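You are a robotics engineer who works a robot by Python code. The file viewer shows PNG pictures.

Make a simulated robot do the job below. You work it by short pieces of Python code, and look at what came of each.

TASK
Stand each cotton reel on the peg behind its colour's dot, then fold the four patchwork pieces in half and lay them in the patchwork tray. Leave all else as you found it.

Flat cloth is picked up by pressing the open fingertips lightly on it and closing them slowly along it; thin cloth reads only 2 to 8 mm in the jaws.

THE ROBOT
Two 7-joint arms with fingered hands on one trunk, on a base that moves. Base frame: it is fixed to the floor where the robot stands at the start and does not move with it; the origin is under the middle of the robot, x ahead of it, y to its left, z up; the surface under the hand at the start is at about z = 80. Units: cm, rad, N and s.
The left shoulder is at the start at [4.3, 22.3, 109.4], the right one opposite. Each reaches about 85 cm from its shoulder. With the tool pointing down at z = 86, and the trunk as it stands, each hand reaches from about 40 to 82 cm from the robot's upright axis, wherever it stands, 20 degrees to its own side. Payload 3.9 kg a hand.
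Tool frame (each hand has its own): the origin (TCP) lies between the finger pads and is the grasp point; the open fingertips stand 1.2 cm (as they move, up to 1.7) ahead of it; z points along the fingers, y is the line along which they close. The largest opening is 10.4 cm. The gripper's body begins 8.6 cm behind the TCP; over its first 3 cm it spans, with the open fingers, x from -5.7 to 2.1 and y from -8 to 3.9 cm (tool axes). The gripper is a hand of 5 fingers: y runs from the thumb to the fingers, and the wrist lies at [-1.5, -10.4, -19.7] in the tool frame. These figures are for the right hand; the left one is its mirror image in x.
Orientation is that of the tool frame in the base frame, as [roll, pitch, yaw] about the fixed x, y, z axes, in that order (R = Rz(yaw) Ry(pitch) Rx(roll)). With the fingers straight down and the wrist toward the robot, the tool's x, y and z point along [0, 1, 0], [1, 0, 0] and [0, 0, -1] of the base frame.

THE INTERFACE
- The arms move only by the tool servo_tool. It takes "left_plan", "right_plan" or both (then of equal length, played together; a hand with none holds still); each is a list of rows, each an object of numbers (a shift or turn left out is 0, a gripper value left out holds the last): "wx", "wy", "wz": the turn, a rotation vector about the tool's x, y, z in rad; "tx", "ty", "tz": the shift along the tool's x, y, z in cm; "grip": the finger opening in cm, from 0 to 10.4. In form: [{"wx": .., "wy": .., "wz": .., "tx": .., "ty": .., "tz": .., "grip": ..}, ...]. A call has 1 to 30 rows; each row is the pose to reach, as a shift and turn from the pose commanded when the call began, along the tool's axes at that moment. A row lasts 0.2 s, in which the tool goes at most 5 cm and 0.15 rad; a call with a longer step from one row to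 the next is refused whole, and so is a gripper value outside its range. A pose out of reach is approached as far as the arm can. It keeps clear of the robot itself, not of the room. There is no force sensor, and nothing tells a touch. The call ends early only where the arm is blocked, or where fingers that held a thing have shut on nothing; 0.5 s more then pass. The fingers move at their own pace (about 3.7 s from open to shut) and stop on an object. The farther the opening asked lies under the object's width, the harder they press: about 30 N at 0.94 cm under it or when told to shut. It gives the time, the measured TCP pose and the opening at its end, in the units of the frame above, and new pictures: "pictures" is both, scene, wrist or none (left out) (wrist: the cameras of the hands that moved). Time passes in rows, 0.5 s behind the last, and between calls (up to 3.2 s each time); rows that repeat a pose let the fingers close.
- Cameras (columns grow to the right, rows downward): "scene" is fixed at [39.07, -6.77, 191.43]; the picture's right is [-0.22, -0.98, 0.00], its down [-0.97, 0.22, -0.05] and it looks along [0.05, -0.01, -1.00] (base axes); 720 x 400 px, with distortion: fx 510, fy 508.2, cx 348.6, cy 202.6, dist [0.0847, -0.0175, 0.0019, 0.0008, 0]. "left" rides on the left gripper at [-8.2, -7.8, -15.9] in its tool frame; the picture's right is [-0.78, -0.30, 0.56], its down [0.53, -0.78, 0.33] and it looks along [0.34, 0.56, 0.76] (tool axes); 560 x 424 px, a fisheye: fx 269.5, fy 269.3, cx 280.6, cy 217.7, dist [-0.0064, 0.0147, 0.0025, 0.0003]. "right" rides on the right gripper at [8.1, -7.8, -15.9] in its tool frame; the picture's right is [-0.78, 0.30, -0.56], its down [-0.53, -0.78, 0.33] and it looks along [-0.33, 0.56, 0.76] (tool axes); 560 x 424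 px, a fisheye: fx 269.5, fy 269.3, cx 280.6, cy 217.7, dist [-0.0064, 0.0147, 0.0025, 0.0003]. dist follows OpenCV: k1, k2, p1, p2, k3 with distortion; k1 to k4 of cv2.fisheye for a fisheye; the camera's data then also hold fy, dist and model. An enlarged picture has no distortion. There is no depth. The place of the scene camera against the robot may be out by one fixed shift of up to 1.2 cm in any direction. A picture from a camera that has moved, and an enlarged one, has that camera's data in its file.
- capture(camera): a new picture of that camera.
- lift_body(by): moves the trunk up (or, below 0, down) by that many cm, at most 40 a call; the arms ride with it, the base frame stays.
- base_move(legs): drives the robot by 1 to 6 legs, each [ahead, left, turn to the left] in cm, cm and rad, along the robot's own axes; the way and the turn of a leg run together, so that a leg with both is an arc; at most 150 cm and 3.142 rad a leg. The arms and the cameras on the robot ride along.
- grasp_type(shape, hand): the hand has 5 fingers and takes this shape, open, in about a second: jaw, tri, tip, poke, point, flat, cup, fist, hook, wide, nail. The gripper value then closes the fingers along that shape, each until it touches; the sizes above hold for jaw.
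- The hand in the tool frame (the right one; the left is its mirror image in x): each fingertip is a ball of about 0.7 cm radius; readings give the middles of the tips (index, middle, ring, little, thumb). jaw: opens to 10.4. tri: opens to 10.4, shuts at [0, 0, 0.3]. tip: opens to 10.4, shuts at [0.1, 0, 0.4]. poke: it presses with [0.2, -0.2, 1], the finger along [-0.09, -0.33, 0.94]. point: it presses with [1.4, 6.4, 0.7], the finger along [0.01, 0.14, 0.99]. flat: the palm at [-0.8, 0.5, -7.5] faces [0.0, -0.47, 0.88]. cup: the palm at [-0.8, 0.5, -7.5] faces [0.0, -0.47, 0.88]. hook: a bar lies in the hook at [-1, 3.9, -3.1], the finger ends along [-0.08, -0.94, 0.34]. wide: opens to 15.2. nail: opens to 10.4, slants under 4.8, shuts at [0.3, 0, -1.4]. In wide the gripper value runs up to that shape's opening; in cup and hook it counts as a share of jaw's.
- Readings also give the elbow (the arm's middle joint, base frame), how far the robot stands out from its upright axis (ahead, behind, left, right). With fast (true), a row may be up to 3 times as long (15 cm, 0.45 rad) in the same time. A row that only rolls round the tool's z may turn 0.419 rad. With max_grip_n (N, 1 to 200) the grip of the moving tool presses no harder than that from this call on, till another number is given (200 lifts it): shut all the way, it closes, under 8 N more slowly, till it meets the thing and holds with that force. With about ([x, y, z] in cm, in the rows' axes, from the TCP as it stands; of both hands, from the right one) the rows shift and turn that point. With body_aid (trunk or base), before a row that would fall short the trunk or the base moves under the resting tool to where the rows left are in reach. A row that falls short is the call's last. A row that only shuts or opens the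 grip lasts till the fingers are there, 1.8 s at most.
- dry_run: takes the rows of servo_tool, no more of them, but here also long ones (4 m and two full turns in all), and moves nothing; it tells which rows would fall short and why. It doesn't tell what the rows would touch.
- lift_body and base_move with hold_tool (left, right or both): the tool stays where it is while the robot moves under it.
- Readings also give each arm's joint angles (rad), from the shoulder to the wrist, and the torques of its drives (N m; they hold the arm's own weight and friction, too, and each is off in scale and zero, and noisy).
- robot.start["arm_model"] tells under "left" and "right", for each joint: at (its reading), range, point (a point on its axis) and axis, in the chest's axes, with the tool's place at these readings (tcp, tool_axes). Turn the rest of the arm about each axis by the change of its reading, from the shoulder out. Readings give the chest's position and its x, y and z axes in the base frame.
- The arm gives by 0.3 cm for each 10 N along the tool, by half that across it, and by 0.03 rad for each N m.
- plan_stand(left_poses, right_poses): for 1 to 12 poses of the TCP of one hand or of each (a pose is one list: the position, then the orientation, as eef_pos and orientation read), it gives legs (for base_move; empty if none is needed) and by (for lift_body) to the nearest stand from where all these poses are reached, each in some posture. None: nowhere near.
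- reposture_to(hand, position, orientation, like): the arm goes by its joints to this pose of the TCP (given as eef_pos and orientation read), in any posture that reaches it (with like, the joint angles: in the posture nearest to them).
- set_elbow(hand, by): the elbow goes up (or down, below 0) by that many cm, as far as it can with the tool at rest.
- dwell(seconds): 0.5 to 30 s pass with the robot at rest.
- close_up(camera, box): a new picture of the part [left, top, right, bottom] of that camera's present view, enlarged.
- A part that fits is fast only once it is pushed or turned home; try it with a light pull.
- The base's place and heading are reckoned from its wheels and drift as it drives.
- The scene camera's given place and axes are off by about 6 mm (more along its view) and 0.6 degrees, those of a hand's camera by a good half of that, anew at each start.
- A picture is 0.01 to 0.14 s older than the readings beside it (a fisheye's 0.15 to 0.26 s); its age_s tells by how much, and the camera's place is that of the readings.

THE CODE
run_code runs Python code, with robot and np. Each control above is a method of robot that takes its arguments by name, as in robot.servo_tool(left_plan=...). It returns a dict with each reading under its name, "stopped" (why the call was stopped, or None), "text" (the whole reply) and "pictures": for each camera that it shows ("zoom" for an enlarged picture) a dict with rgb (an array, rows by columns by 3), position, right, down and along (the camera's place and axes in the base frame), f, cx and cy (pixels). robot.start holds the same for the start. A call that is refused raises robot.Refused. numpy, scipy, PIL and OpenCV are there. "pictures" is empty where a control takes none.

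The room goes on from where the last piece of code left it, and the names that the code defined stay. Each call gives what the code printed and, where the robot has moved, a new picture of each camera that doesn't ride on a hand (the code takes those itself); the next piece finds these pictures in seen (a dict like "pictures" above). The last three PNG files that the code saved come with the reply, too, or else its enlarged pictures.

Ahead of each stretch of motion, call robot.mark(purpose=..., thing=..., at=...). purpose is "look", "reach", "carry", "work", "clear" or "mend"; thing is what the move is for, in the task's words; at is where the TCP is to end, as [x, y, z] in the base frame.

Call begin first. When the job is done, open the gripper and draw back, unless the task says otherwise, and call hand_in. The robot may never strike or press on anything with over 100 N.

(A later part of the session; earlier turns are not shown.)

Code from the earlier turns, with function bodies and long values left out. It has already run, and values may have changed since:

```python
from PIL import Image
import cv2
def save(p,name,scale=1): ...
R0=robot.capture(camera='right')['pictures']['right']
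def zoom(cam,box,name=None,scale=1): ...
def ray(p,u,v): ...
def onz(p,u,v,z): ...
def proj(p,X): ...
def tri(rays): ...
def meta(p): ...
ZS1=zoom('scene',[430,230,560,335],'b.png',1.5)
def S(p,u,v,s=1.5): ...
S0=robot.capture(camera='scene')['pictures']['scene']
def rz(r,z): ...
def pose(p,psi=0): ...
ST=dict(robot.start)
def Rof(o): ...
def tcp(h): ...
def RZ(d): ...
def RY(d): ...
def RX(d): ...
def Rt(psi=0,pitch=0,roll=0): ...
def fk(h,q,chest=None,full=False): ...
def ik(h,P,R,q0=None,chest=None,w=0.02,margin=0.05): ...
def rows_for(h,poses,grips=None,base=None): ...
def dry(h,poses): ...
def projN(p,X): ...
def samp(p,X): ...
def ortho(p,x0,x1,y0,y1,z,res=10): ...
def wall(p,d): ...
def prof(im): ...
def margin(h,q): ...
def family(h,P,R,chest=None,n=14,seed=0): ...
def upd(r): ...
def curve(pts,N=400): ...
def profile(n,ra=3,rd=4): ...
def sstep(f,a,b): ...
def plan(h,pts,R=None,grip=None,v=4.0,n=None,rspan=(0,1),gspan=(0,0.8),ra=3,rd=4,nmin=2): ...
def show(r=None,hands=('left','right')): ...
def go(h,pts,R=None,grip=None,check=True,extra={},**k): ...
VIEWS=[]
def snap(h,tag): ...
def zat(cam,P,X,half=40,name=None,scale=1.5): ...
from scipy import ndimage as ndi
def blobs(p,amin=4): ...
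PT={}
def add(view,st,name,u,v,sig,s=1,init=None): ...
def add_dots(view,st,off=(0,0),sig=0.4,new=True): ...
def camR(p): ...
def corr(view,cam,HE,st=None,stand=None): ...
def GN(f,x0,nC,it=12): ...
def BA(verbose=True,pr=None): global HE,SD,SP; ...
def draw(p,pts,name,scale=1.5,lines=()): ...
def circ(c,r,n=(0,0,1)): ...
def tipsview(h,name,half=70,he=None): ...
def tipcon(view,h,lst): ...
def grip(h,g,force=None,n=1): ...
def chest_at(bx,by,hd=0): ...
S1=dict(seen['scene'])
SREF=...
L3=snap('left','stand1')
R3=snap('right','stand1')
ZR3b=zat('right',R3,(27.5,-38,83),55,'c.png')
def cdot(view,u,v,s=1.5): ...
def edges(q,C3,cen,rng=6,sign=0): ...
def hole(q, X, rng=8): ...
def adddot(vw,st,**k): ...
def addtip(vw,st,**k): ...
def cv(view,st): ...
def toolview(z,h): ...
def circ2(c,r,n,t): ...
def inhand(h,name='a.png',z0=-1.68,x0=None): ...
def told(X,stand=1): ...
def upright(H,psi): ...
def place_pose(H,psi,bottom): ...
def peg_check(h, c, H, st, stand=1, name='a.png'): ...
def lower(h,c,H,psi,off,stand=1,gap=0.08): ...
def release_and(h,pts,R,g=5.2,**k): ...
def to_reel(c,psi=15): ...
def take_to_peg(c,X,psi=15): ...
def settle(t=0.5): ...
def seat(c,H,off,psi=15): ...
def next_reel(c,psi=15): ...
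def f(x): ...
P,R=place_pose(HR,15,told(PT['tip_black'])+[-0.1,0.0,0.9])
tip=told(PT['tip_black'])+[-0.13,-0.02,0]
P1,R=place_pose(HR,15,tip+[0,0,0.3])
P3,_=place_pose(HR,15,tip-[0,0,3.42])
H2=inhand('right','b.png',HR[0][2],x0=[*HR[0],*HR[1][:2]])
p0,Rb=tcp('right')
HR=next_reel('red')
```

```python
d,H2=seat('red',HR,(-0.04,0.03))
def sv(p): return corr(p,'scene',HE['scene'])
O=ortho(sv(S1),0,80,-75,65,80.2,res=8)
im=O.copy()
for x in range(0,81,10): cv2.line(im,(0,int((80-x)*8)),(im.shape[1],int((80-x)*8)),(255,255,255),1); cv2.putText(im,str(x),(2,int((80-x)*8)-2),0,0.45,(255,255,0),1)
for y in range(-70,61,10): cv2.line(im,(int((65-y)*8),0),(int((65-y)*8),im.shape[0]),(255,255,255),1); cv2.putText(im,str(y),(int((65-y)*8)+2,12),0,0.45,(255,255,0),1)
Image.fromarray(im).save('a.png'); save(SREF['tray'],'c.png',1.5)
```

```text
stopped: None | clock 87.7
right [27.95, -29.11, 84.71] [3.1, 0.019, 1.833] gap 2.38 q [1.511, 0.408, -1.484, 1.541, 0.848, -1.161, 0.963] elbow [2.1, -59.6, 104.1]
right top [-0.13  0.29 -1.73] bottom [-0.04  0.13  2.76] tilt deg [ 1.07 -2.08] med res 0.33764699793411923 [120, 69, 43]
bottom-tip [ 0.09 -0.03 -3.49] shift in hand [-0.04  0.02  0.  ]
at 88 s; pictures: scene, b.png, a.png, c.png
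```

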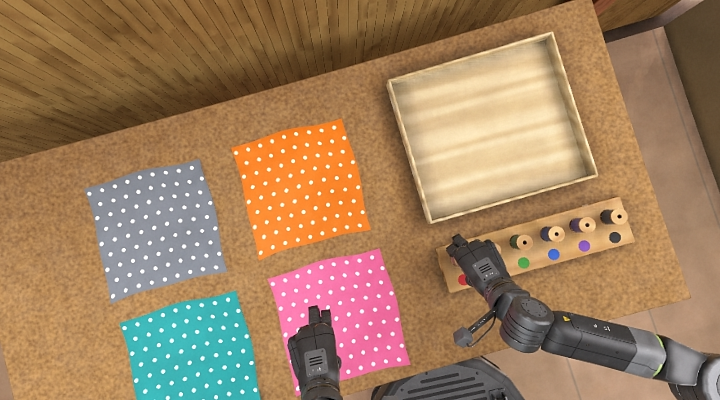

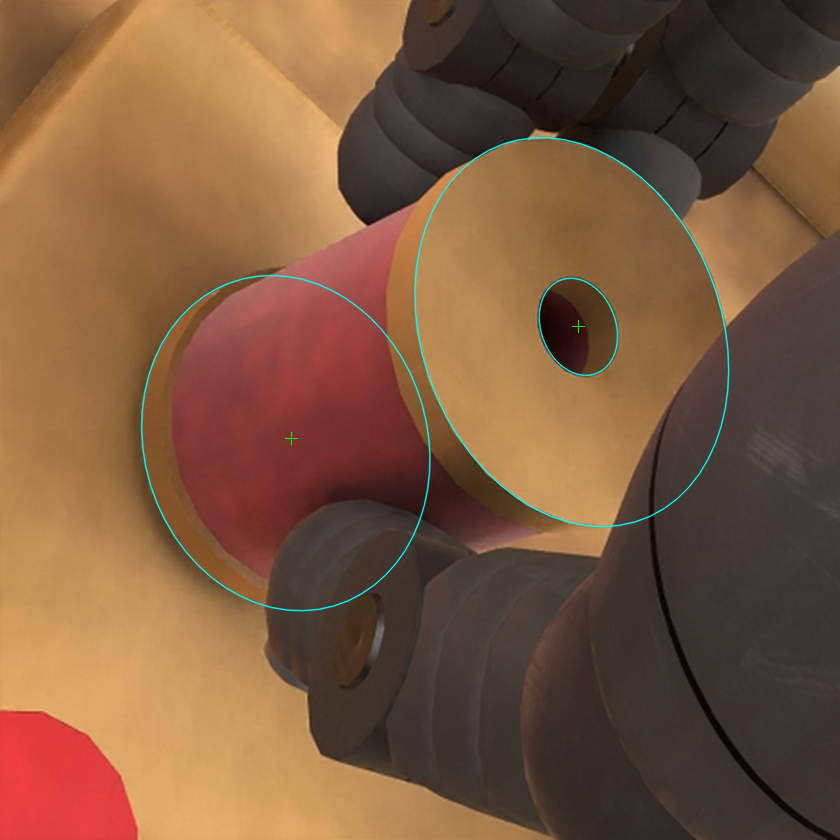

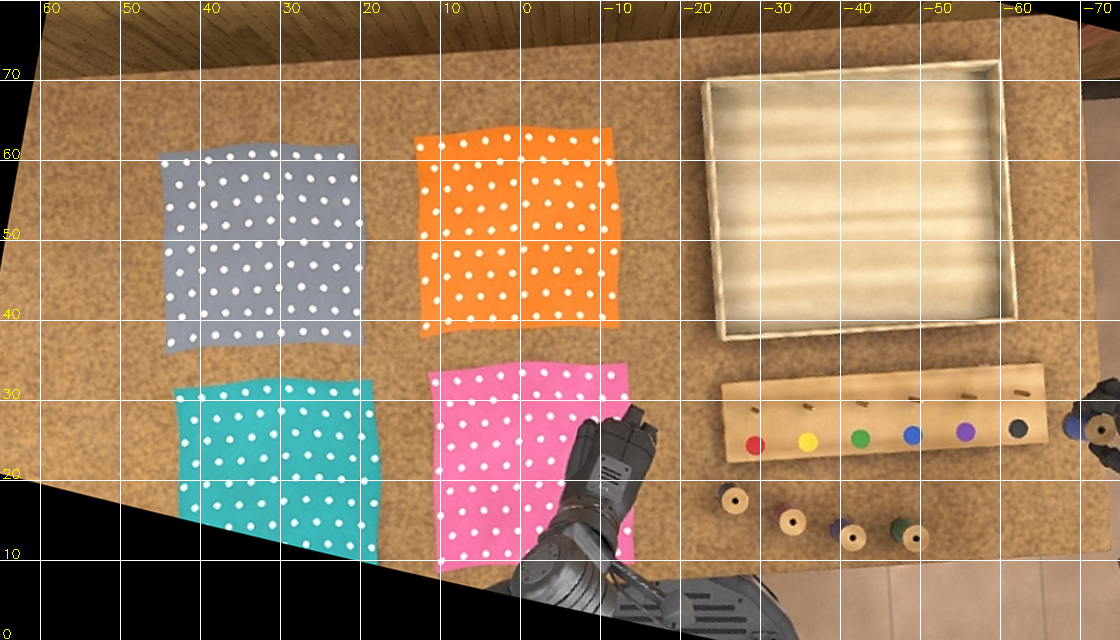

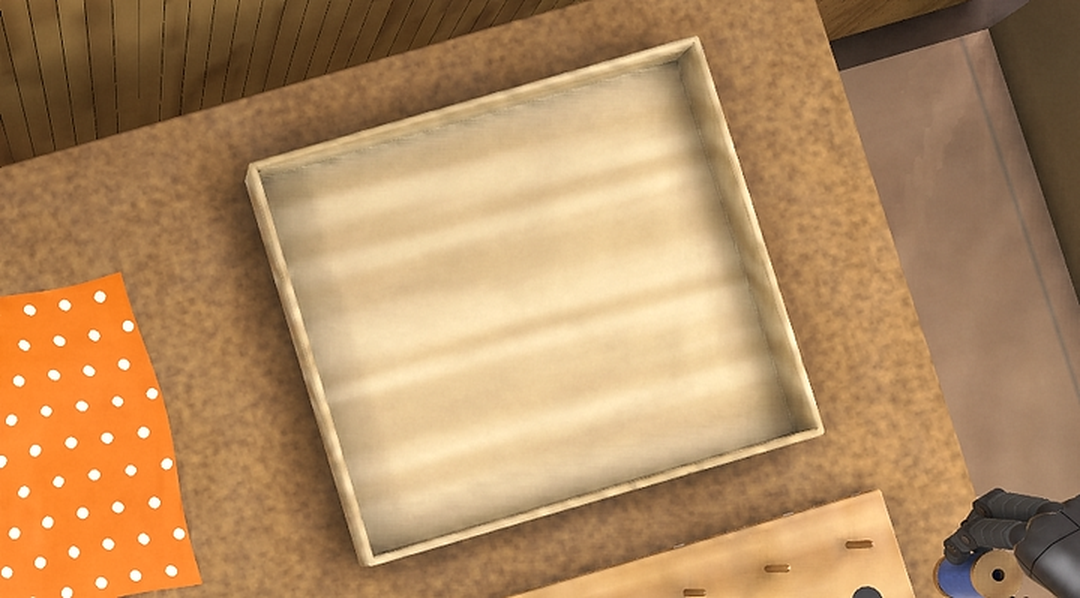

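```python
print([v['tag'] for v in VIEWS])
V={v['tag']:v for v in VIEWS}
save(V['Rhgreen'],'a.png',2)
qs=sv(SREF['tray']); qL=cv(L3,'L3'); qR=cv(R3,'R3'); qR0=cv(R0,'R0')
print('near-left',tri([S(qs,362,566),S(qL,506,229),S(qR,136,87),S(qR0,226,522,2)]))
print('near-right',tri([S(qs,824,433),S(qL,640,8),S(qR,383,325),S(qR0,673,707,2)]))
print('far-left',tri([S(qs,249,164),S(qL,335,175),S(qR,326,28),S(qR0,432,201,2)]))
print('far-right',tri([S(qs,697,37),S(qL,458,15),S(qR,493,181)]))
print('floor corners',tri([S(qs,678,62),S(qR,472,187)]), tri([S(qs,793,428),S(qR0,647,684,2)]))
q=cv(ZR3b,'R3'); print('floor NL guess',tri([S(q,619,151),S(qs,267,178)]))
```

```text
['over yellow', 'at yellow', 'over blue', 'stand1', 'stand1', 'L4', 'R4', 'Rhgreen', 'Rpgreen', 'Rpgreen2', 'Rpgreen3', 'Rppurple', 'Rpblack', 'Rpblack2', 'Rpred']
near-left (array([ 37.54, -24.62,  83.42]), [0.34, 0.4, 0.19, 0.08])
near-right (array([ 39.7 , -60.43,  83.76]), [0.11, 0.34, 0.15, 0.19])
far-left (array([ 69.41, -22.82,  83.69]), [0.19, 0.1, 0.31, 0.18])
far-right (array([ 71.12, -58.21,  84.34]), [0.21, 0.3, 0.23])
floor corners (array([ 70.38, -57.13,  81.38]), [0.4, 0.4]) (array([ 41.04, -58.81,  82.04]), [0.41, 0.41])
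floor NL guess (array([ 58.08, -20.41,  75.16]), [12.41, 12.41])
at 88 s; pictures: a.png
```

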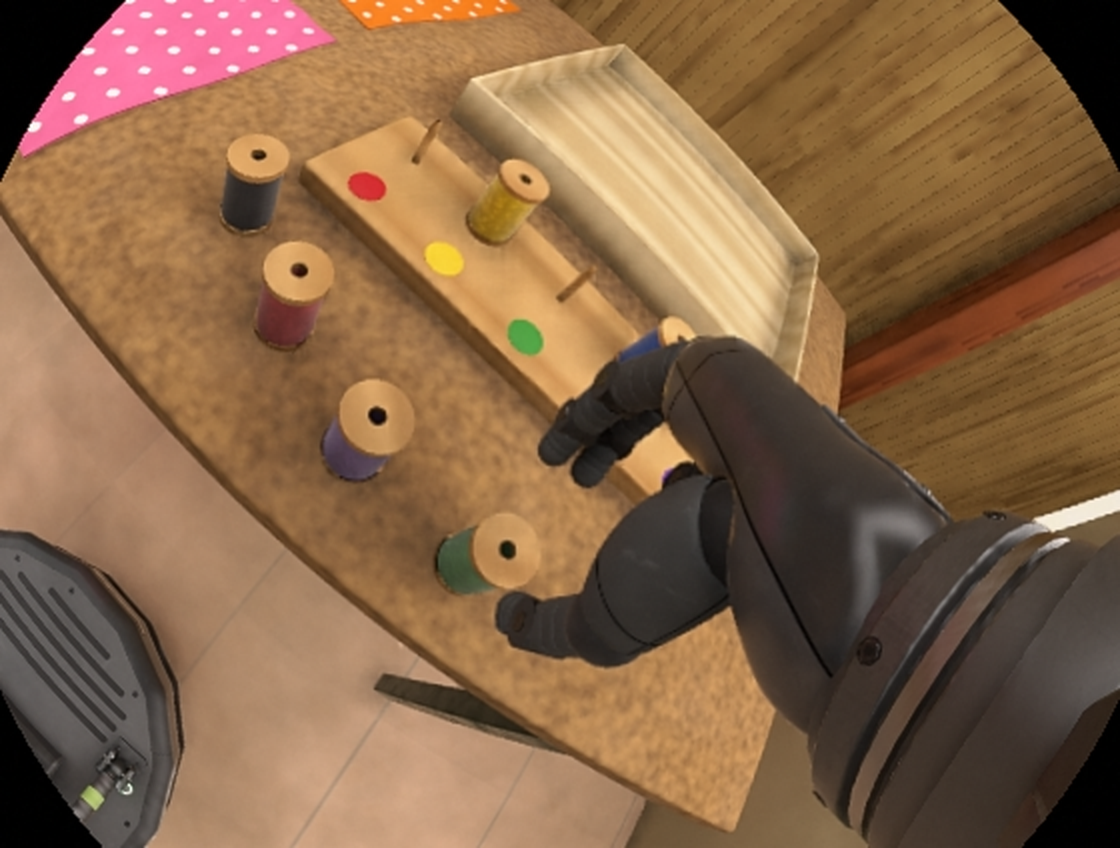

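```python
q=cv(V['Rhgreen'],'Rhgreen')
print('leg foot',[rz(S(q,u,v,2),0) for u,v in((374,686),(384,674),(390,698))])
print('table corner',rz(S(q,735,829,2),80.2))
for zb in (10,20,30): print('base',zb,[rz(S(q,u,v,2),zb)[:2] for u,v in((20,532),(100,572),(150,625),(180,690),(182,750),(168,805))])
# rim and floor height from the edge lines seen in two cameras
im=[ortho(qq,34,74,-64,-20,z,res=10) for z in (83.7,) for qq in (qs,qR0,qL)]
Image.fromarray(np.hstack(im)).save('a.png')
q=cv(ZR3b,'R3'); draw(q,[],'b.png')
Zt=zat('right',cv(snap('right','tray'),'Rpred'),(50,-26,82),60,'c.png')
```

```text
leg foot [array([ 14.22, -67.95,   0.  ]), array([ 17.36, -68.03,   0.  ]), array([ 14.36, -71.88,   0.  ])]
table corner [ 11.17 -73.78  80.2 ]
base 10 [array([-12.57,  -4.99]), array([ -5.82, -19.38]), array([ -5.4 , -31.15]), array([ -9.59, -41.49]), array([-17.04, -47.79]), array([-26.11, -51.54])]
base 20 [array([-10.81,  -8.93]), array([ -4.78, -21.79]), array([ -4.41, -32.31]), array([ -8.14, -41.55]), array([-14.81, -47.18]), array([-22.91, -50.53])]
base 30 [array([ -9.05, -12.87]), array([ -3.74, -24.21]), array([ -3.41, -33.47]), array([ -6.7 , -41.61]), array([-12.57, -46.57]), array([-19.71, -49.52])]
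at 88 s; pictures: a.png, b.png, c.png
```

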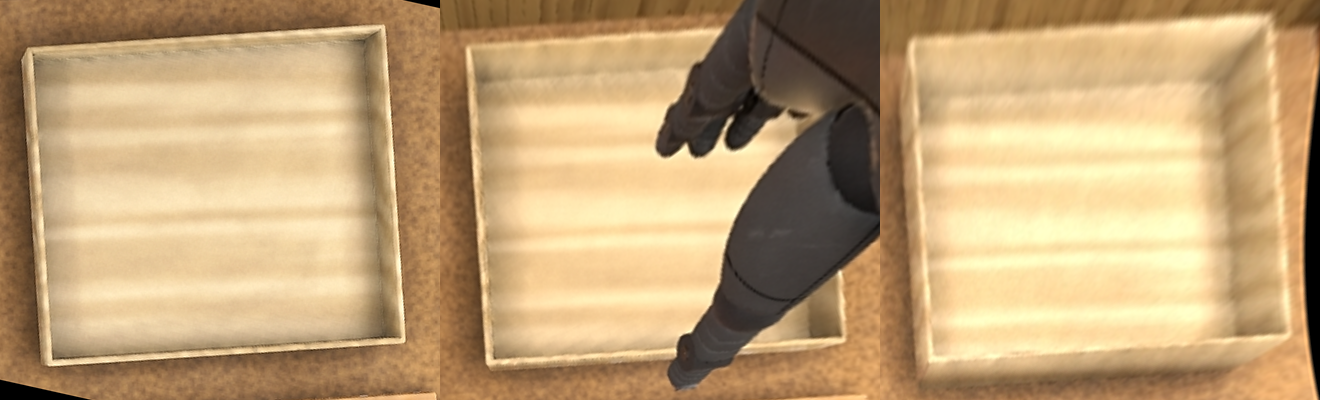

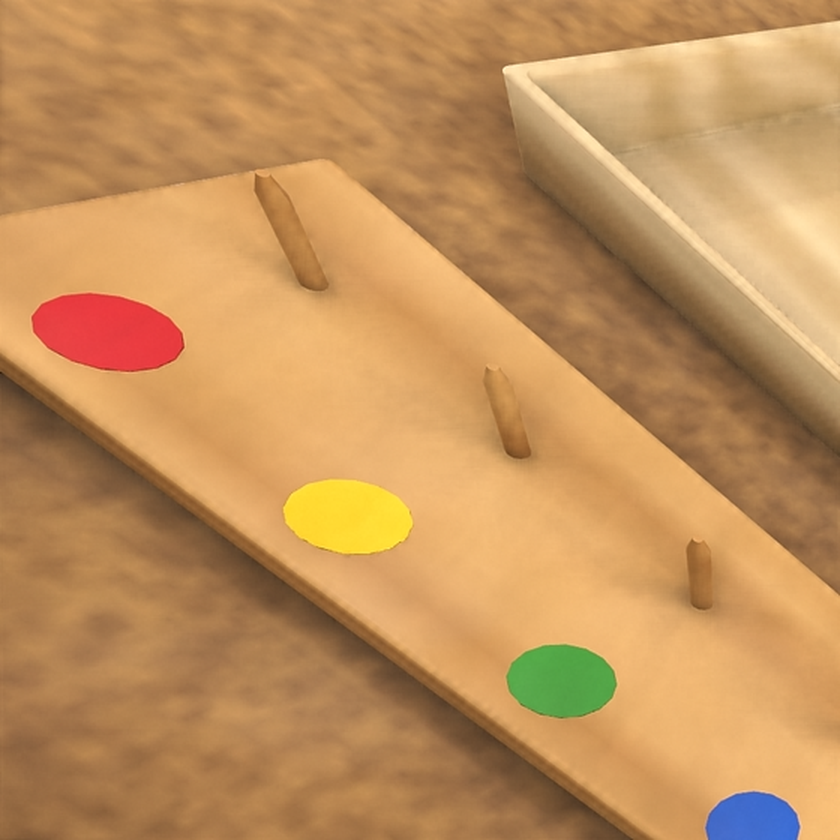

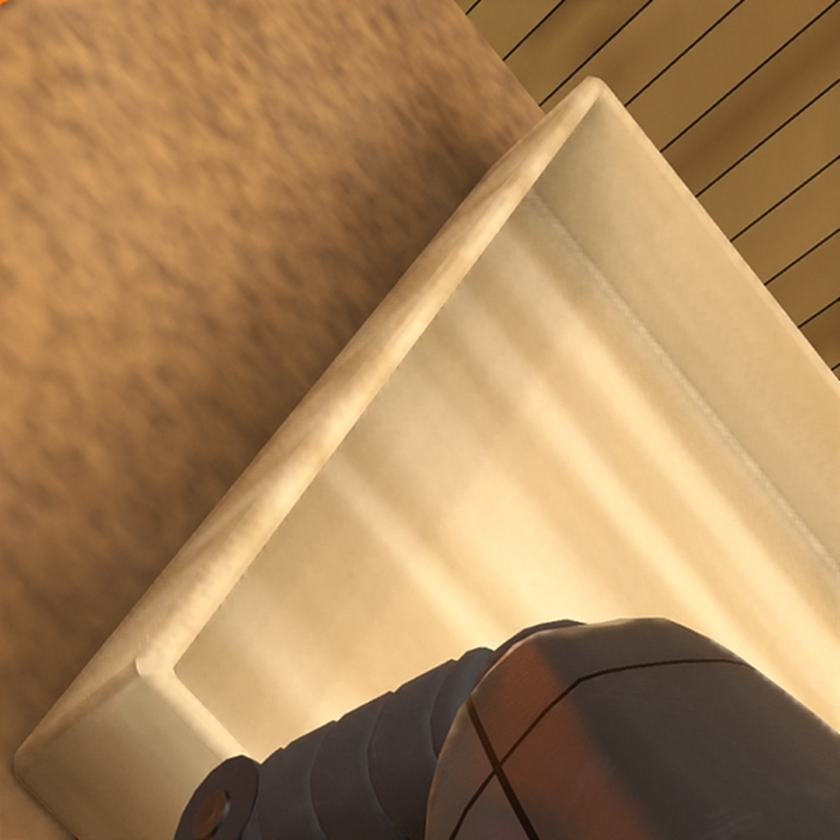

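```python
q=cv(ZR3b,'R3'); B=rz(S(q,522,175),80.2); o,d=S(q,505,67); t=((B-o)[:2]@d[:2])/(d[:2]@d[:2]); print('NL bottom',B,'top',o+t*d)
zr=(o+t*d)[2]
TR=np.array([rz(S(qs,*p),zr) for p in((374,553),(812,425),(688,48),(260,172))]); print('inner rim corners',TR)
def hit(r,A,B_):
    n=np.cross(B_-A,[0,0,1.]); o,d=r; return o+d*((A-o)@n)/(d@n)
print('floor',hit(S(q,625,150),TR[0],TR[3]),hit(S(q,835,108),TR[0],TR[3]))
def corners(p,hsv_lo,hsv_hi,box,z=80.25):
    x0,x1,y0,y1=box; O=ortho(p,x0,x1,y0,y1,z,res=10); hs=cv2.cvtColor(O,cv2.COLOR_RGB2HSV)
    m=cv2.inRange(hs,np.array(hsv_lo),np.array(hsv_hi))>0; m=ndi.binary_fill_holes(ndi.binary_closing(m,iterations=7)); lab,n=ndi.label(m); m=lab==(np.bincount(lab.ravel())[1:].argmax()+1)
    ii,jj=np.nonzero(m); X=np.c_[x1-ii/10,y1-jj/10]
    return np.array([X[(X@d).argmax()] for d in((-1,1),(-1,-1),(1,-1),(1,1))]),X.mean(0),m.sum()/100
HSV=dict(pink=((150,60,80),(175,255,255)),teal=((75,60,60),(100,255,255)),orange=((5,175,200),(20,255,255)),grey=((95,5,60),(135,70,200)))
CL={}
for k,p,box in(('pink',sv(S0),(4,38,-18,15)),('orange',sv(SREF['orange']),(35,68,-16,17)),('grey',sv(SREF['grey']),(33,66,16,49)),('teal',sv(S1),(4,36,14,47))):
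    CL[k]=corners(p,*HSV[k],box); print(k,*CL[k])
print(corners(sv(S1),*HSV['pink'],(4,38,-18,15)))
```

```text
NL bottom [ 37.36 -24.9   80.2 ] top [ 37.49 -24.98  84.2 ]
inner rim corners [[ 38.34 -25.26  84.2 ]
 [ 40.59 -59.49  84.2 ]
 [ 70.63 -57.26  84.2 ]
 [ 68.32 -23.32  84.2 ]]
floor [ 40.91 -25.09  80.79] [ 50.71 -24.46  80.7 ]
pink [[  8.6  10.4]
 [  9.8 -14.1]
 [ 34.5 -13.1]
 [ 33.3  10.3]] [21.48 -1.93] 585.85
orange [[ 37.8  12.3]
 [ 39.  -12.3]
 [ 64.  -11.3]
 [ 62.8  13.2]] [51.3   0.23] 618.59
grey [[35.8 44.2]
 [36.9 19.7]
 [61.8 20.5]
 [60.6 45.1]] [49.21 32.1 ] 610.29
teal [[15.3 42.6]
 [ 9.4 17.9]
 [32.5 18.7]
 [31.4 43.1]] [22.21 29.58] 499.57
(array([[  8.6,  10.4],
       [  9.5,   0.1],
       [ 34.5, -13.2],
       [ 33.4,  11.2]]), array([23.51,  1.19]), np.float64(448.84))
at 88 s; pictures: none, as the robot has not moved
```

```python
def pinch_pts(C,inset=1.9):
    NL,NR,FR,FL=C; a=(NL+FL)/2; b=(NR+FR)/2; u=(a-b)/np.linalg.norm(a-b); yaw=np.degrees(np.arctan2(-u[0],u[1]))
    return a-inset*u,b+inset*u,yaw
Cp=np.array([[8.6,10.4],[9.8,-14.1],[34.5,-13.15],[33.4,11.2]])
a,b,yaw=pinch_pts(Cp); print(a,b,yaw,np.linalg.norm(a-b))
for tw in (0,5,10,15):
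    PL=told([*a,87]);PR=told([*b,87])
    t=robot.dry_run(left_plan=rows_for('left',[(PL+[0,0,5],Rt(yaw-tw)),(PL,Rt(yaw-tw)),(PL-[0,0,5.7],Rt(yaw-tw))]),right_plan=rows_for('right',[(tcp('right')[0]+[0,0,8],Rt(15)),(PR,Rt(yaw+tw)),(PR-[0,0,5.7],Rt(yaw+tw))]))['text']
    print(tw,t[:700],'\n')
```

```text
[21.09  8.9 ] [ 22.06 -11.73] 2.695661112345904 20.65205768437495
0 every row is in reach
left fingertips at the last pose, as now bent (base frame): [[23.6, 7.7, 80.9], [23.5, 9.5, 80.9], [19.4, 10.9, 86.8], [19.2, 12.1, 87.5], [16.9, 8.2, 81.0]]
right fingertips at the last pose, as now bent (base frame): [[22.9, -11.2, 80.9], [23.0, -12.8, 81.0], [20.8, -14.6, 87.8], [20.7, -15.8, 88.3], [19.0, -12.2, 81.0]] 

5 every row is in reach
left fingertips at the last pose, as now bent (base frame): [[23.5, 7.4, 80.9], [23.6, 9.2, 80.9], [19.6, 10.9, 86.8], [19.5, 12.1, 87.5], [16.9, 8.5, 81.0]]
right fingertips at the last pose, as now bent (base frame): [[22.8, -11.0, 80.9], [23.1, -12.6, 81.0], [21.1, -14.6, 87.8], [21.0, -15.8, 88.3], [19.0, -12.4, 81.0]] 

10 every row is in reach
left fingertips at the last pose, as now bent (base frame): [[23.4, 7.1, 80.9], [23.7, 8.9, 80.9], [19.9, 11.0, 86.8], [19.8, 12.2, 87.5], [16.9, 8.8, 81.0]]
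right fingertips at the last pose, as now bent (base frame): [[22.7, -10.9, 80.9], [23.1, -12.4, 81.0], [21.3, -14.6, 87.8], [21.4, -15.8, 88.3], [19.1, -12.5, 81.0]] 

15 every row is in reach
left fingertips at the last pose, as now bent (base frame): [[23.3, 6.8, 80.9], [23.7, 8.6, 80.9], [20.1, 11.0, 86.8], [20.2, 12.2, 87.5], [16.9, 9.1, 81.0]]
right fingertips at the last pose, as now bent (base frame): [[22.6, -10.8, 80.9], [23.2, -12.3, 81.0], [21.5, -14.6, 87.8], [21.7, -15.8, 88.3], [19.1, -12.7, 81.0]]
at 88 s; pictures: scene
```

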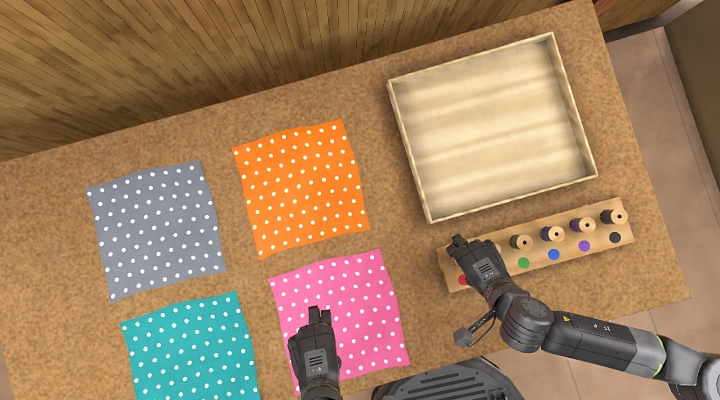

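```python
q=sv(ZS1); p0,Rb=R0['tcp']
for zz in (116,118):
    print(zz,[Rb.T@(rz(S(q,u,v),zz)-p0) for u,v in((508,105),(510,160),(560,204),(640,165),(635,120),(590,64))])
```

```text
116 [array([  9.42,  -7.38, -15.82]), array([  9.7 ,  -8.74, -15.82]), array([  8.71, -10.1 , -15.81]), array([  6.5 ,  -9.58, -15.81]), array([  6.35,  -8.45, -15.82]), array([  7.14,  -6.82, -15.82])]
118 [array([  9.94,  -7.2 , -17.82]), array([ 10.21,  -8.53, -17.82]), array([  9.25,  -9.85, -17.81]), array([  7.09,  -9.35, -17.82]), array([  6.95,  -8.24, -17.82]), array([  7.72,  -6.65, -17.82])]
at 88 s; pictures: none, as the robot has not moved
```

```python
def go2(ptsL,RL,ptsR,RR,grip=None,pre=None,post=None,extra={},n=None,**k):
    if n is None: n=max(len(plan('left',ptsL,RL,grip,**k)),len(plan('right',ptsR,RR,grip,**k)))
    a=plan('left',ptsL,RL,grip,n=n,**k); b=plan('right',ptsR,RR,grip,n=n,**k)
    if pre: a=pre[0]+a; b=pre[1]+b
    return run2(a,b,extra)
def run2(a,b,extra={}):
    t=robot.dry_run(left_plan=a,right_plan=b)['text']
    if 'every row is in reach' not in t or 'fall short' in t: print('NOT MOVED:',t[:900]); return None
    r=upd(robot.servo_tool(left_plan=a,right_plan=b,**extra)); show(r); return r
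TW=10
PL=told([*a,87.5]);PR=told([*b,87.5])
robot.mark(purpose='reach',thing='pink patchwork piece',at=[float(PR[0]),float(PR[1]),81.3])
pl,_=tcp('left'); pr,_=tcp('right')
r=go2([PL+[0,0,7],PL],Rt(yaw-TW),[pr+[0,0,8],PR+[0,0,5],PR],Rt(yaw+TW),pre=([dict(tx=0.0)],[dict(grip=5.2)]))
if r:
    upd(robot.grasp_type(shape='jaw',hand='left')); upd(robot.grasp_type(shape='jaw',hand='right')); show(); print(ST['left_fingertips'],ST['right_fingertips'],ST['left_joint torques'],ST['right_joint torques'])
    PLv=snap('left','pinkL');PRv=snap('right','pinkR'); save(PLv,'a.png',1.5);save(PRv,'b.png',1.5)
    ZZ=zoom('scene',[430,180,650,305],'c.png',1.5)
```

```text
stopped: None | clock 92.0
left [20.26, 8.43, 87.48] [3.136, 0.003, 1.447] gap 5.21 q [1.492, 1.265, -1.4, 1.881, 1.164, -1.011, 0.597] elbow [-16.0, 27.0, 107.4]
right [21.08, -12.02, 87.5] [-3.138, 0.0, 1.796] gap 5.28 q [1.583, -0.026, -1.504, 1.4, 0.855, -1.386, 1.23] elbow [4.4, -45.5, 106.1]
left [20.25, 8.42, 87.48] [3.136, 0.003, 1.447] gap 10.32 q [1.492, 1.265, -1.4, 1.881, 1.164, -1.012, 0.597] elbow [-16.0, 27.0, 107.4]
right [21.09, -12.02, 87.5] [-3.138, 0.0, 1.796] gap 9.77 q [1.583, -0.026, -1.504, 1.4, 0.855, -1.386, 1.23] elbow [4.4, -45.5, 106.1]
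[[-0.55, 5.82, 0.35], [1.09, 5.87, 0.39], [2.71, 5.89, -0.04], [4.32, 5.7, -1.96], [-0.02, -5.98, 0.28]] [[0.65, 5.31, 0.45], [-1.02, 5.79, 0.39], [-2.83, 5.04, 0.21], [-4.35, 4.82, -1.45], [-0.01, -5.98, 0.12]] [10.35, 2.84, 7.67, 0.33, -0.38, 0.63, -0.01] [17.0, -0.67, 6.4, 0.68, -0.65, 0.28, -0.06]
at 95 s; pictures: scene, a.png, b.png, c.png
```

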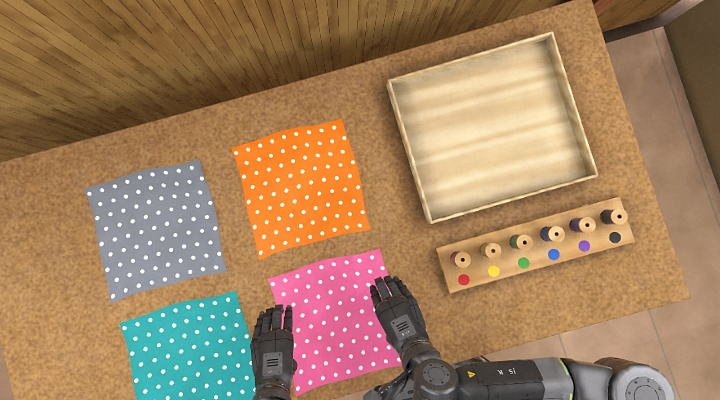

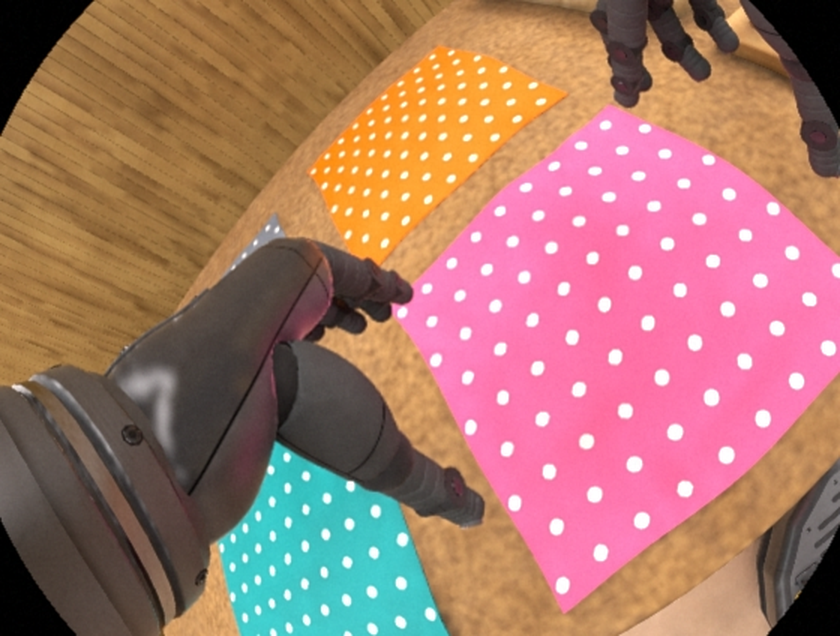

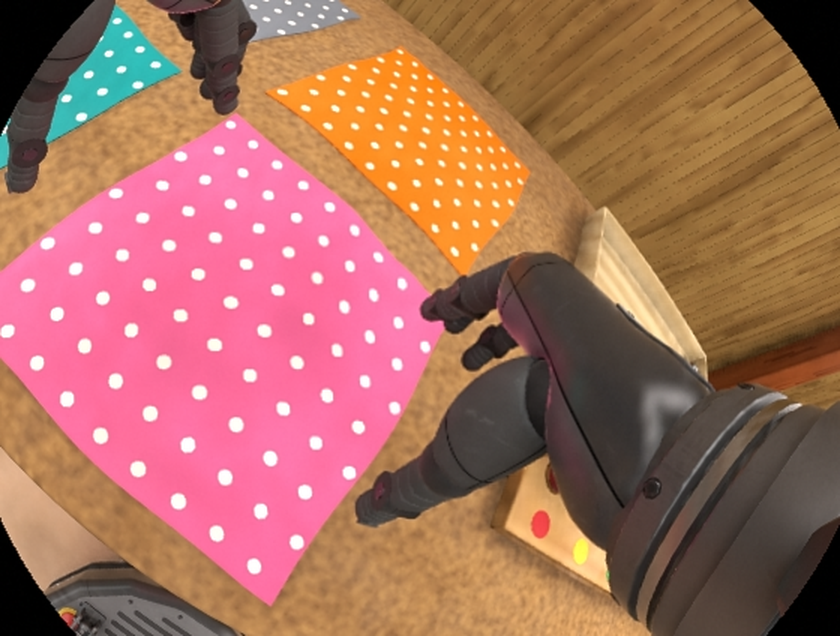

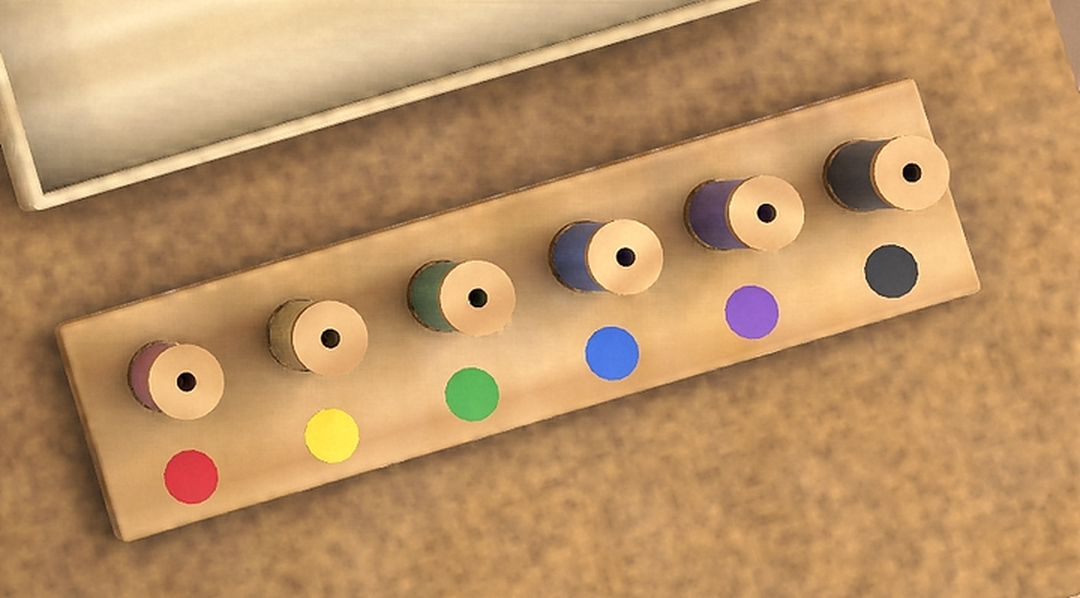

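```python
def hv(p): return corr(p,p['hand'],HE[p['hand']])
def orthogrid(ps,box,z,name,res=16,pts=(),step=5):
    x0,x1,y0,y1=box; ims=[]
    for p in ps:
        im=ortho(p,x0,x1,y0,y1,z,res).copy(); ov=im.copy()
        for x in range(int(np.ceil(x0/step))*step,int(x1)+1,step): cv2.line(ov,(0,int((x1-x)*res)),(im.shape[1],int((x1-x)*res)),(255,255,255),1)
        for y in range(int(np.ceil(y0/step))*step,int(y1)+1,step): cv2.line(ov,(int((y1-y)*res),0),(int((y1-y)*res),im.shape[0]),(255,255,255),1)
        im=cv2.addWeighted(im,0.6,ov,0.4,0)
        for x in range(int(np.ceil(x0/step))*step,int(x1)+1,step): cv2.putText(im,str(x),(2,int((x1-x)*res)-2),0,0.4,(0,0,0),1)
        for y in range(int(np.ceil(y0/step))*step,int(y1)+1,step): cv2.putText(im,str(y),(int((y1-y)*res)+2,12),0,0.4,(0,0,0),1)
        for X in pts: cv2.drawMarker(im,(int((y1-X[1])*res),int((x1-X[0])*res)),(0,0,255),cv2.MARKER_CROSS,10,2)
        ims.append(im)
    Image.fromarray(np.hstack(ims)).save(name)
orthogrid([hv(PLv),hv(PRv)],(4,38,-19,15),80.2,'a.png',pts=[PL,PR])
for p in (PLv,PRv): print(corners(hv(p),*HSV['pink'],(4,38,-18,15),80.2))
```

```text
(array([[  7.7,  10.2],
       [ 13.2, -14.4],
       [ 33.7, -13.6],
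       [ 32.7,  10.9]]), array([21.33, -1.79]), np.float64(608.34))
(array([[ 11.2,  10.1],
       [  8.8, -14.4],
       [ 32.5, -13.7],
       [ 32.6,  11. ]]), array([21.23, -2.  ]), np.float64(603.59))
at 95 s; pictures: a.png
```

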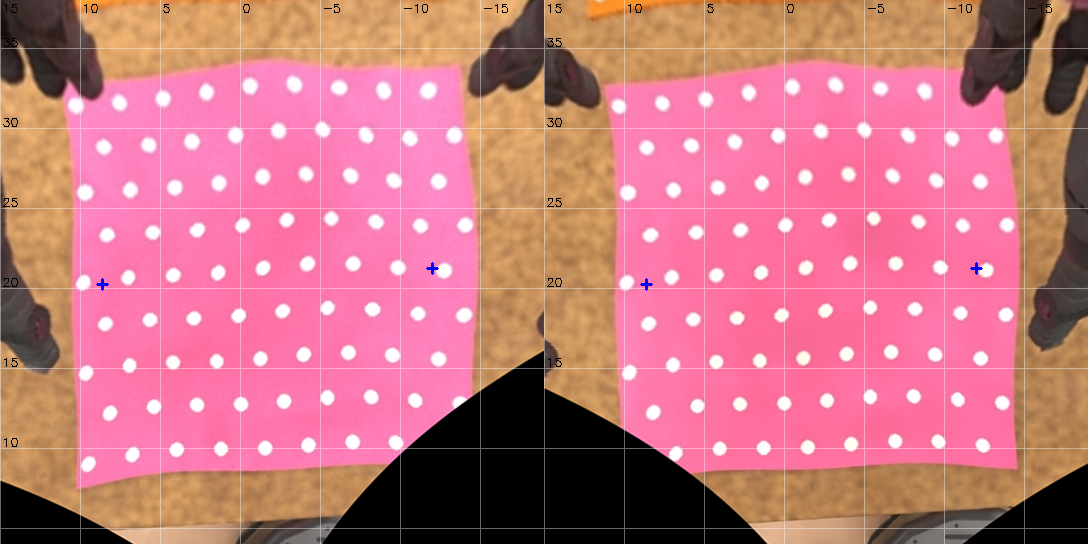

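```python
def down2(PL,PR,RL,RR,g,n=12):
    out=[]
    for h,P,R in(('left',PL,RL),('right',PR,RR)):
        rows=plan(h,[np.array(P)+[0,0,2.5],P],R,None,n=n,ra=2,rd=7); g0=ST[h+'_finger_gap']
        for i,r in enumerate(rows): r['grip']=float(max(g,min(10.4,g0)-0.6*(i+1))) if g0>g else float(min(g,g0+0.6*(i+1)))
        out.append(rows)
    return run2(*out)
PL=np.array([20.45,8.5,81.3]);PR=np.array([21.15,-12.6,81.3]); yaw=2.0
r=down2(PL,PR,Rt(yaw-TW),Rt(yaw+TW),5.5)
print(ST['left_fingertips'],ST['right_fingertips'],ST['left_joint torques'],ST['right_joint torques'])
def pinchviews(half=60):
    ims=[]
    for h in('left','right'):
        P=robot.capture(camera=h)['pictures'][h]; ims.append(zat(h,P,tcp(h)[0]-[0,0,1],half)['rgb'])
    Image.fromarray(np.hstack(ims)).save('a.png')
    ims=[]
    for h,o in(('left','right'),('right','left')):
        P=robot.capture(camera=h)['pictures'][h]; ims.append(zat(h,P,tcp(o)[0]-[0,0,0.5],45)['rgb'])
    Image.fromarray(np.hstack(ims)).save('b.png')
pinchviews()
```

```text
stopped: None | clock 99.5
left [20.43, 8.54, 81.35] [-3.136, 0.0, 1.428] gap 5.43 q [1.415, 1.239, -1.494, 1.833, 1.077, -0.867, 0.623] elbow [-15.4, 26.7, 106.1]
right [21.18, -12.58, 81.35] [3.138, -0.002, 1.778] gap 5.53 q [1.477, -0.016, -1.566, 1.386, 0.745, -1.316, 1.281] elbow [3.8, -45.9, 102.5]
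[[-0.59, 3.39, 0.36], [1.1, 3.51, 0.5], [2.69, 3.49, 0.0], [4.37, 3.7, -1.19], [0.04, -3.62, 0.32]] [[0.56, 3.56, 0.4], [-1.08, 3.55, 0.37], [-2.73, 3.57, -0.03], [-4.28, 3.72, -1.28], [0.02, -3.58, 0.24]] [9.77, 4.11, 7.63, 0.81, -0.39, 0.64, -0.01] [16.19, -1.86, 6.11, 1.12, -0.72, 0.26, 0.02]
at 100 s; pictures: scene, a.png, b.png
```

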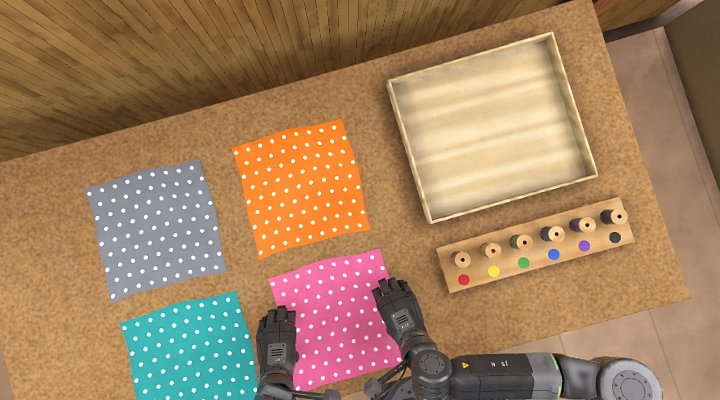

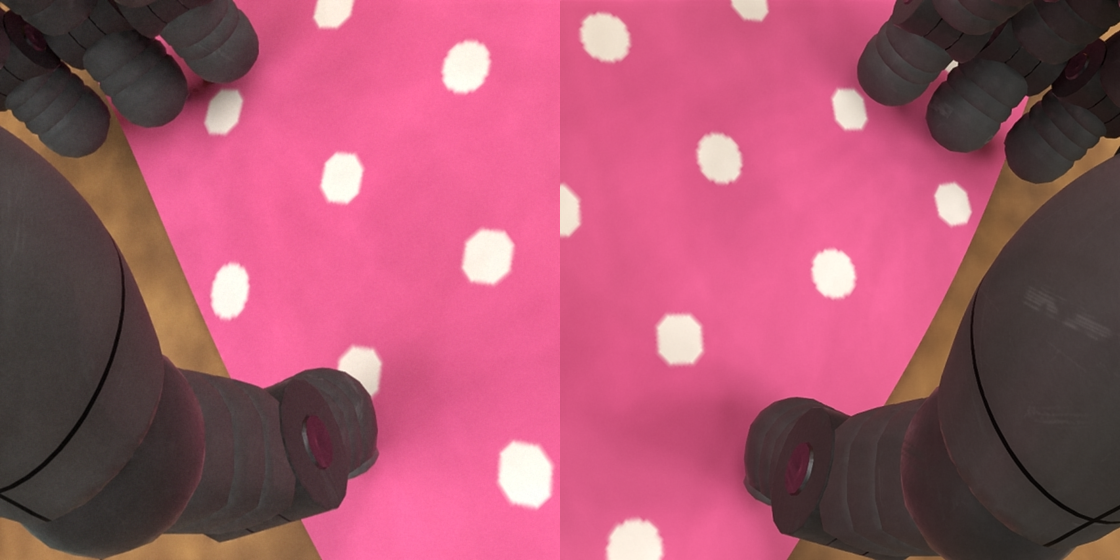

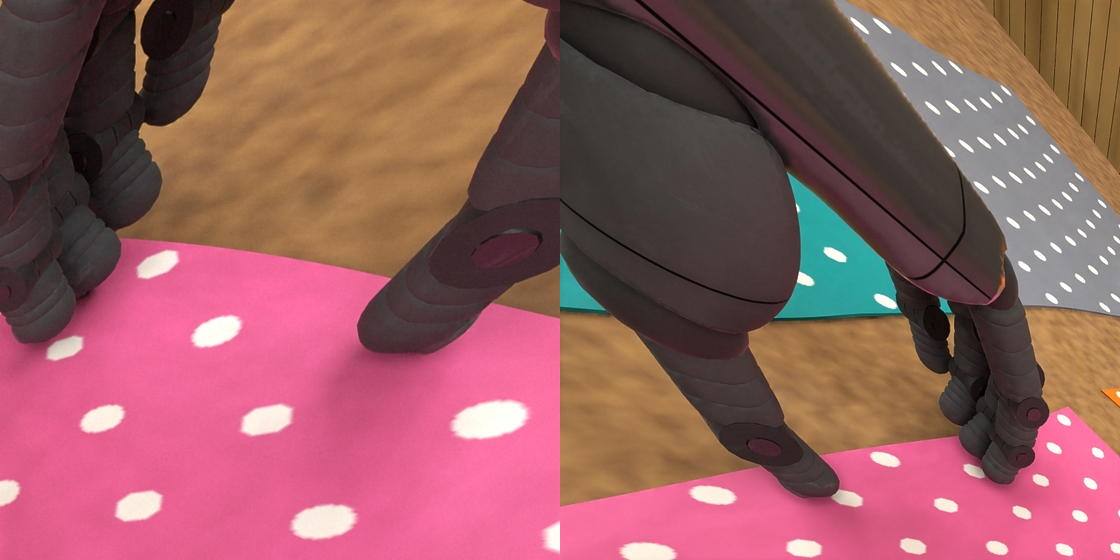

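```python
def Jz(h):
    q=np.array(ST[h+'_joint angles']); return np.array([(fk(h,q+1e-4*np.eye(7)[i])[0][2]-fk(h,q)[0][2])/1e-4/100 for i in range(7)])
T0={h:np.array(ST[h+'_joint torques']) for h in('left','right')}
def forces():
    for h in('left','right'):
        d=np.array(ST[h+'_joint torques'])-T0[h]; J=Jz(h); print(h,'dT',d,'J',J,'F wrist',round(-(d[4:]@J[4:])/(J[4:]@J[4:]),1),ST[h+'_fingertips'][0:2],ST[h+'_fingertips'][4])
robot.mark(purpose='work',thing='pink patchwork piece',at=[21.15,-12.6,81.05])
r=run2([dict(tz=0.15),dict(tz=0.3)],[dict(tz=0.15),dict(tz=0.3)]); forces()
```

```text
stopped: None | clock 100.2
left [20.46, 8.54, 81.26] [3.142, -0.002, 1.429] gap 5.45 q [1.41, 1.239, -1.492, 1.831, 1.07, -0.86, 0.625] elbow [-15.4, 26.7, 106.0]
right [21.18, -12.58, 81.27] [3.138, -0.002, 1.778] gap 5.53 q [1.473, -0.017, -1.566, 1.381, 0.744, -1.312, 1.279] elbow [3.8, -45.8, 102.4]
left dT [-1.26 -1.46 -1.54 -0.5   0.11 -0.28  0.04] J [ 0.48  0.03  0.42  0.05 -0.03  0.09  0.01] F wrist 3.0 [[-0.59, 3.39, 0.36], [1.07, 3.48, 0.45]] [0.04, -3.62, 0.32]
right dT [-1.88  0.01 -1.15 -0.2   0.55  0.02 -0.12] J [ 0.49 -0.07  0.34  0.07 -0.09  0.04  0.01] F wrist 5.0 [[0.56, 3.56, 0.4], [-1.08, 3.55, 0.37]] [0.02, -3.58, 0.24]
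at 100 s; pictures: scene
```

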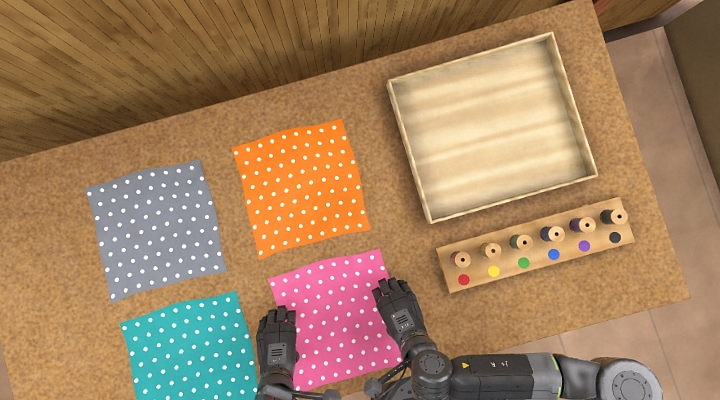

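```python
rows=[dict(grip=float(g)) for g in np.arange(5.1,2.9,-0.35)]
r=run2(rows,rows,dict(max_grip_n=25)); forces(); pinchviews()
PLv=snap('left','pinkL');PRv=snap('right','pinkR'); orthogrid([hv(PLv),hv(PRv)],(4,38,-19,15),80.2,'c.png',pts=[PL,PR])
```

```text
stopped: stopped in row 4 (left hand): the held thing left the tool; the commanded pose is now the measured one | clock 103.3
left [20.39, 8.55, 81.27] [-3.136, 0.0, 1.429] gap 4.35 q [1.412, 1.239, -1.492, 1.831, 1.075, -0.866, 0.623] elbow [-15.4, 26.7, 106.0]
right [21.32, -12.56, 81.25] [3.135, 0.0, 1.78] gap 3.59 q [1.475, -0.017, -1.567, 1.379, 0.74, -1.311, 1.278] elbow [3.8, -45.8, 102.4]
left dT [-0.06 -1.52 -1.1  -0.31 -0.12 -0.06  0.06] J [ 0.48  0.03  0.42  0.05 -0.03  0.09  0.01] F wrist 0.1 [[-0.56, 3.08, 0.42], [1.07, 2.73, 0.33]] [0.0, -3.11, 0.33]
right dT [-0.47  0.5  -0.38  0.44  0.53 -0.29 -0.11] J [ 0.49 -0.07  0.34  0.07 -0.09  0.04  0.01] F wrist 6.0 [[0.52, 2.39, 0.4], [-1.16, 2.72, 0.3]] [0.0, -2.23, 0.2]
at 103 s; pictures: scene, a.png, b.png, c.png
```

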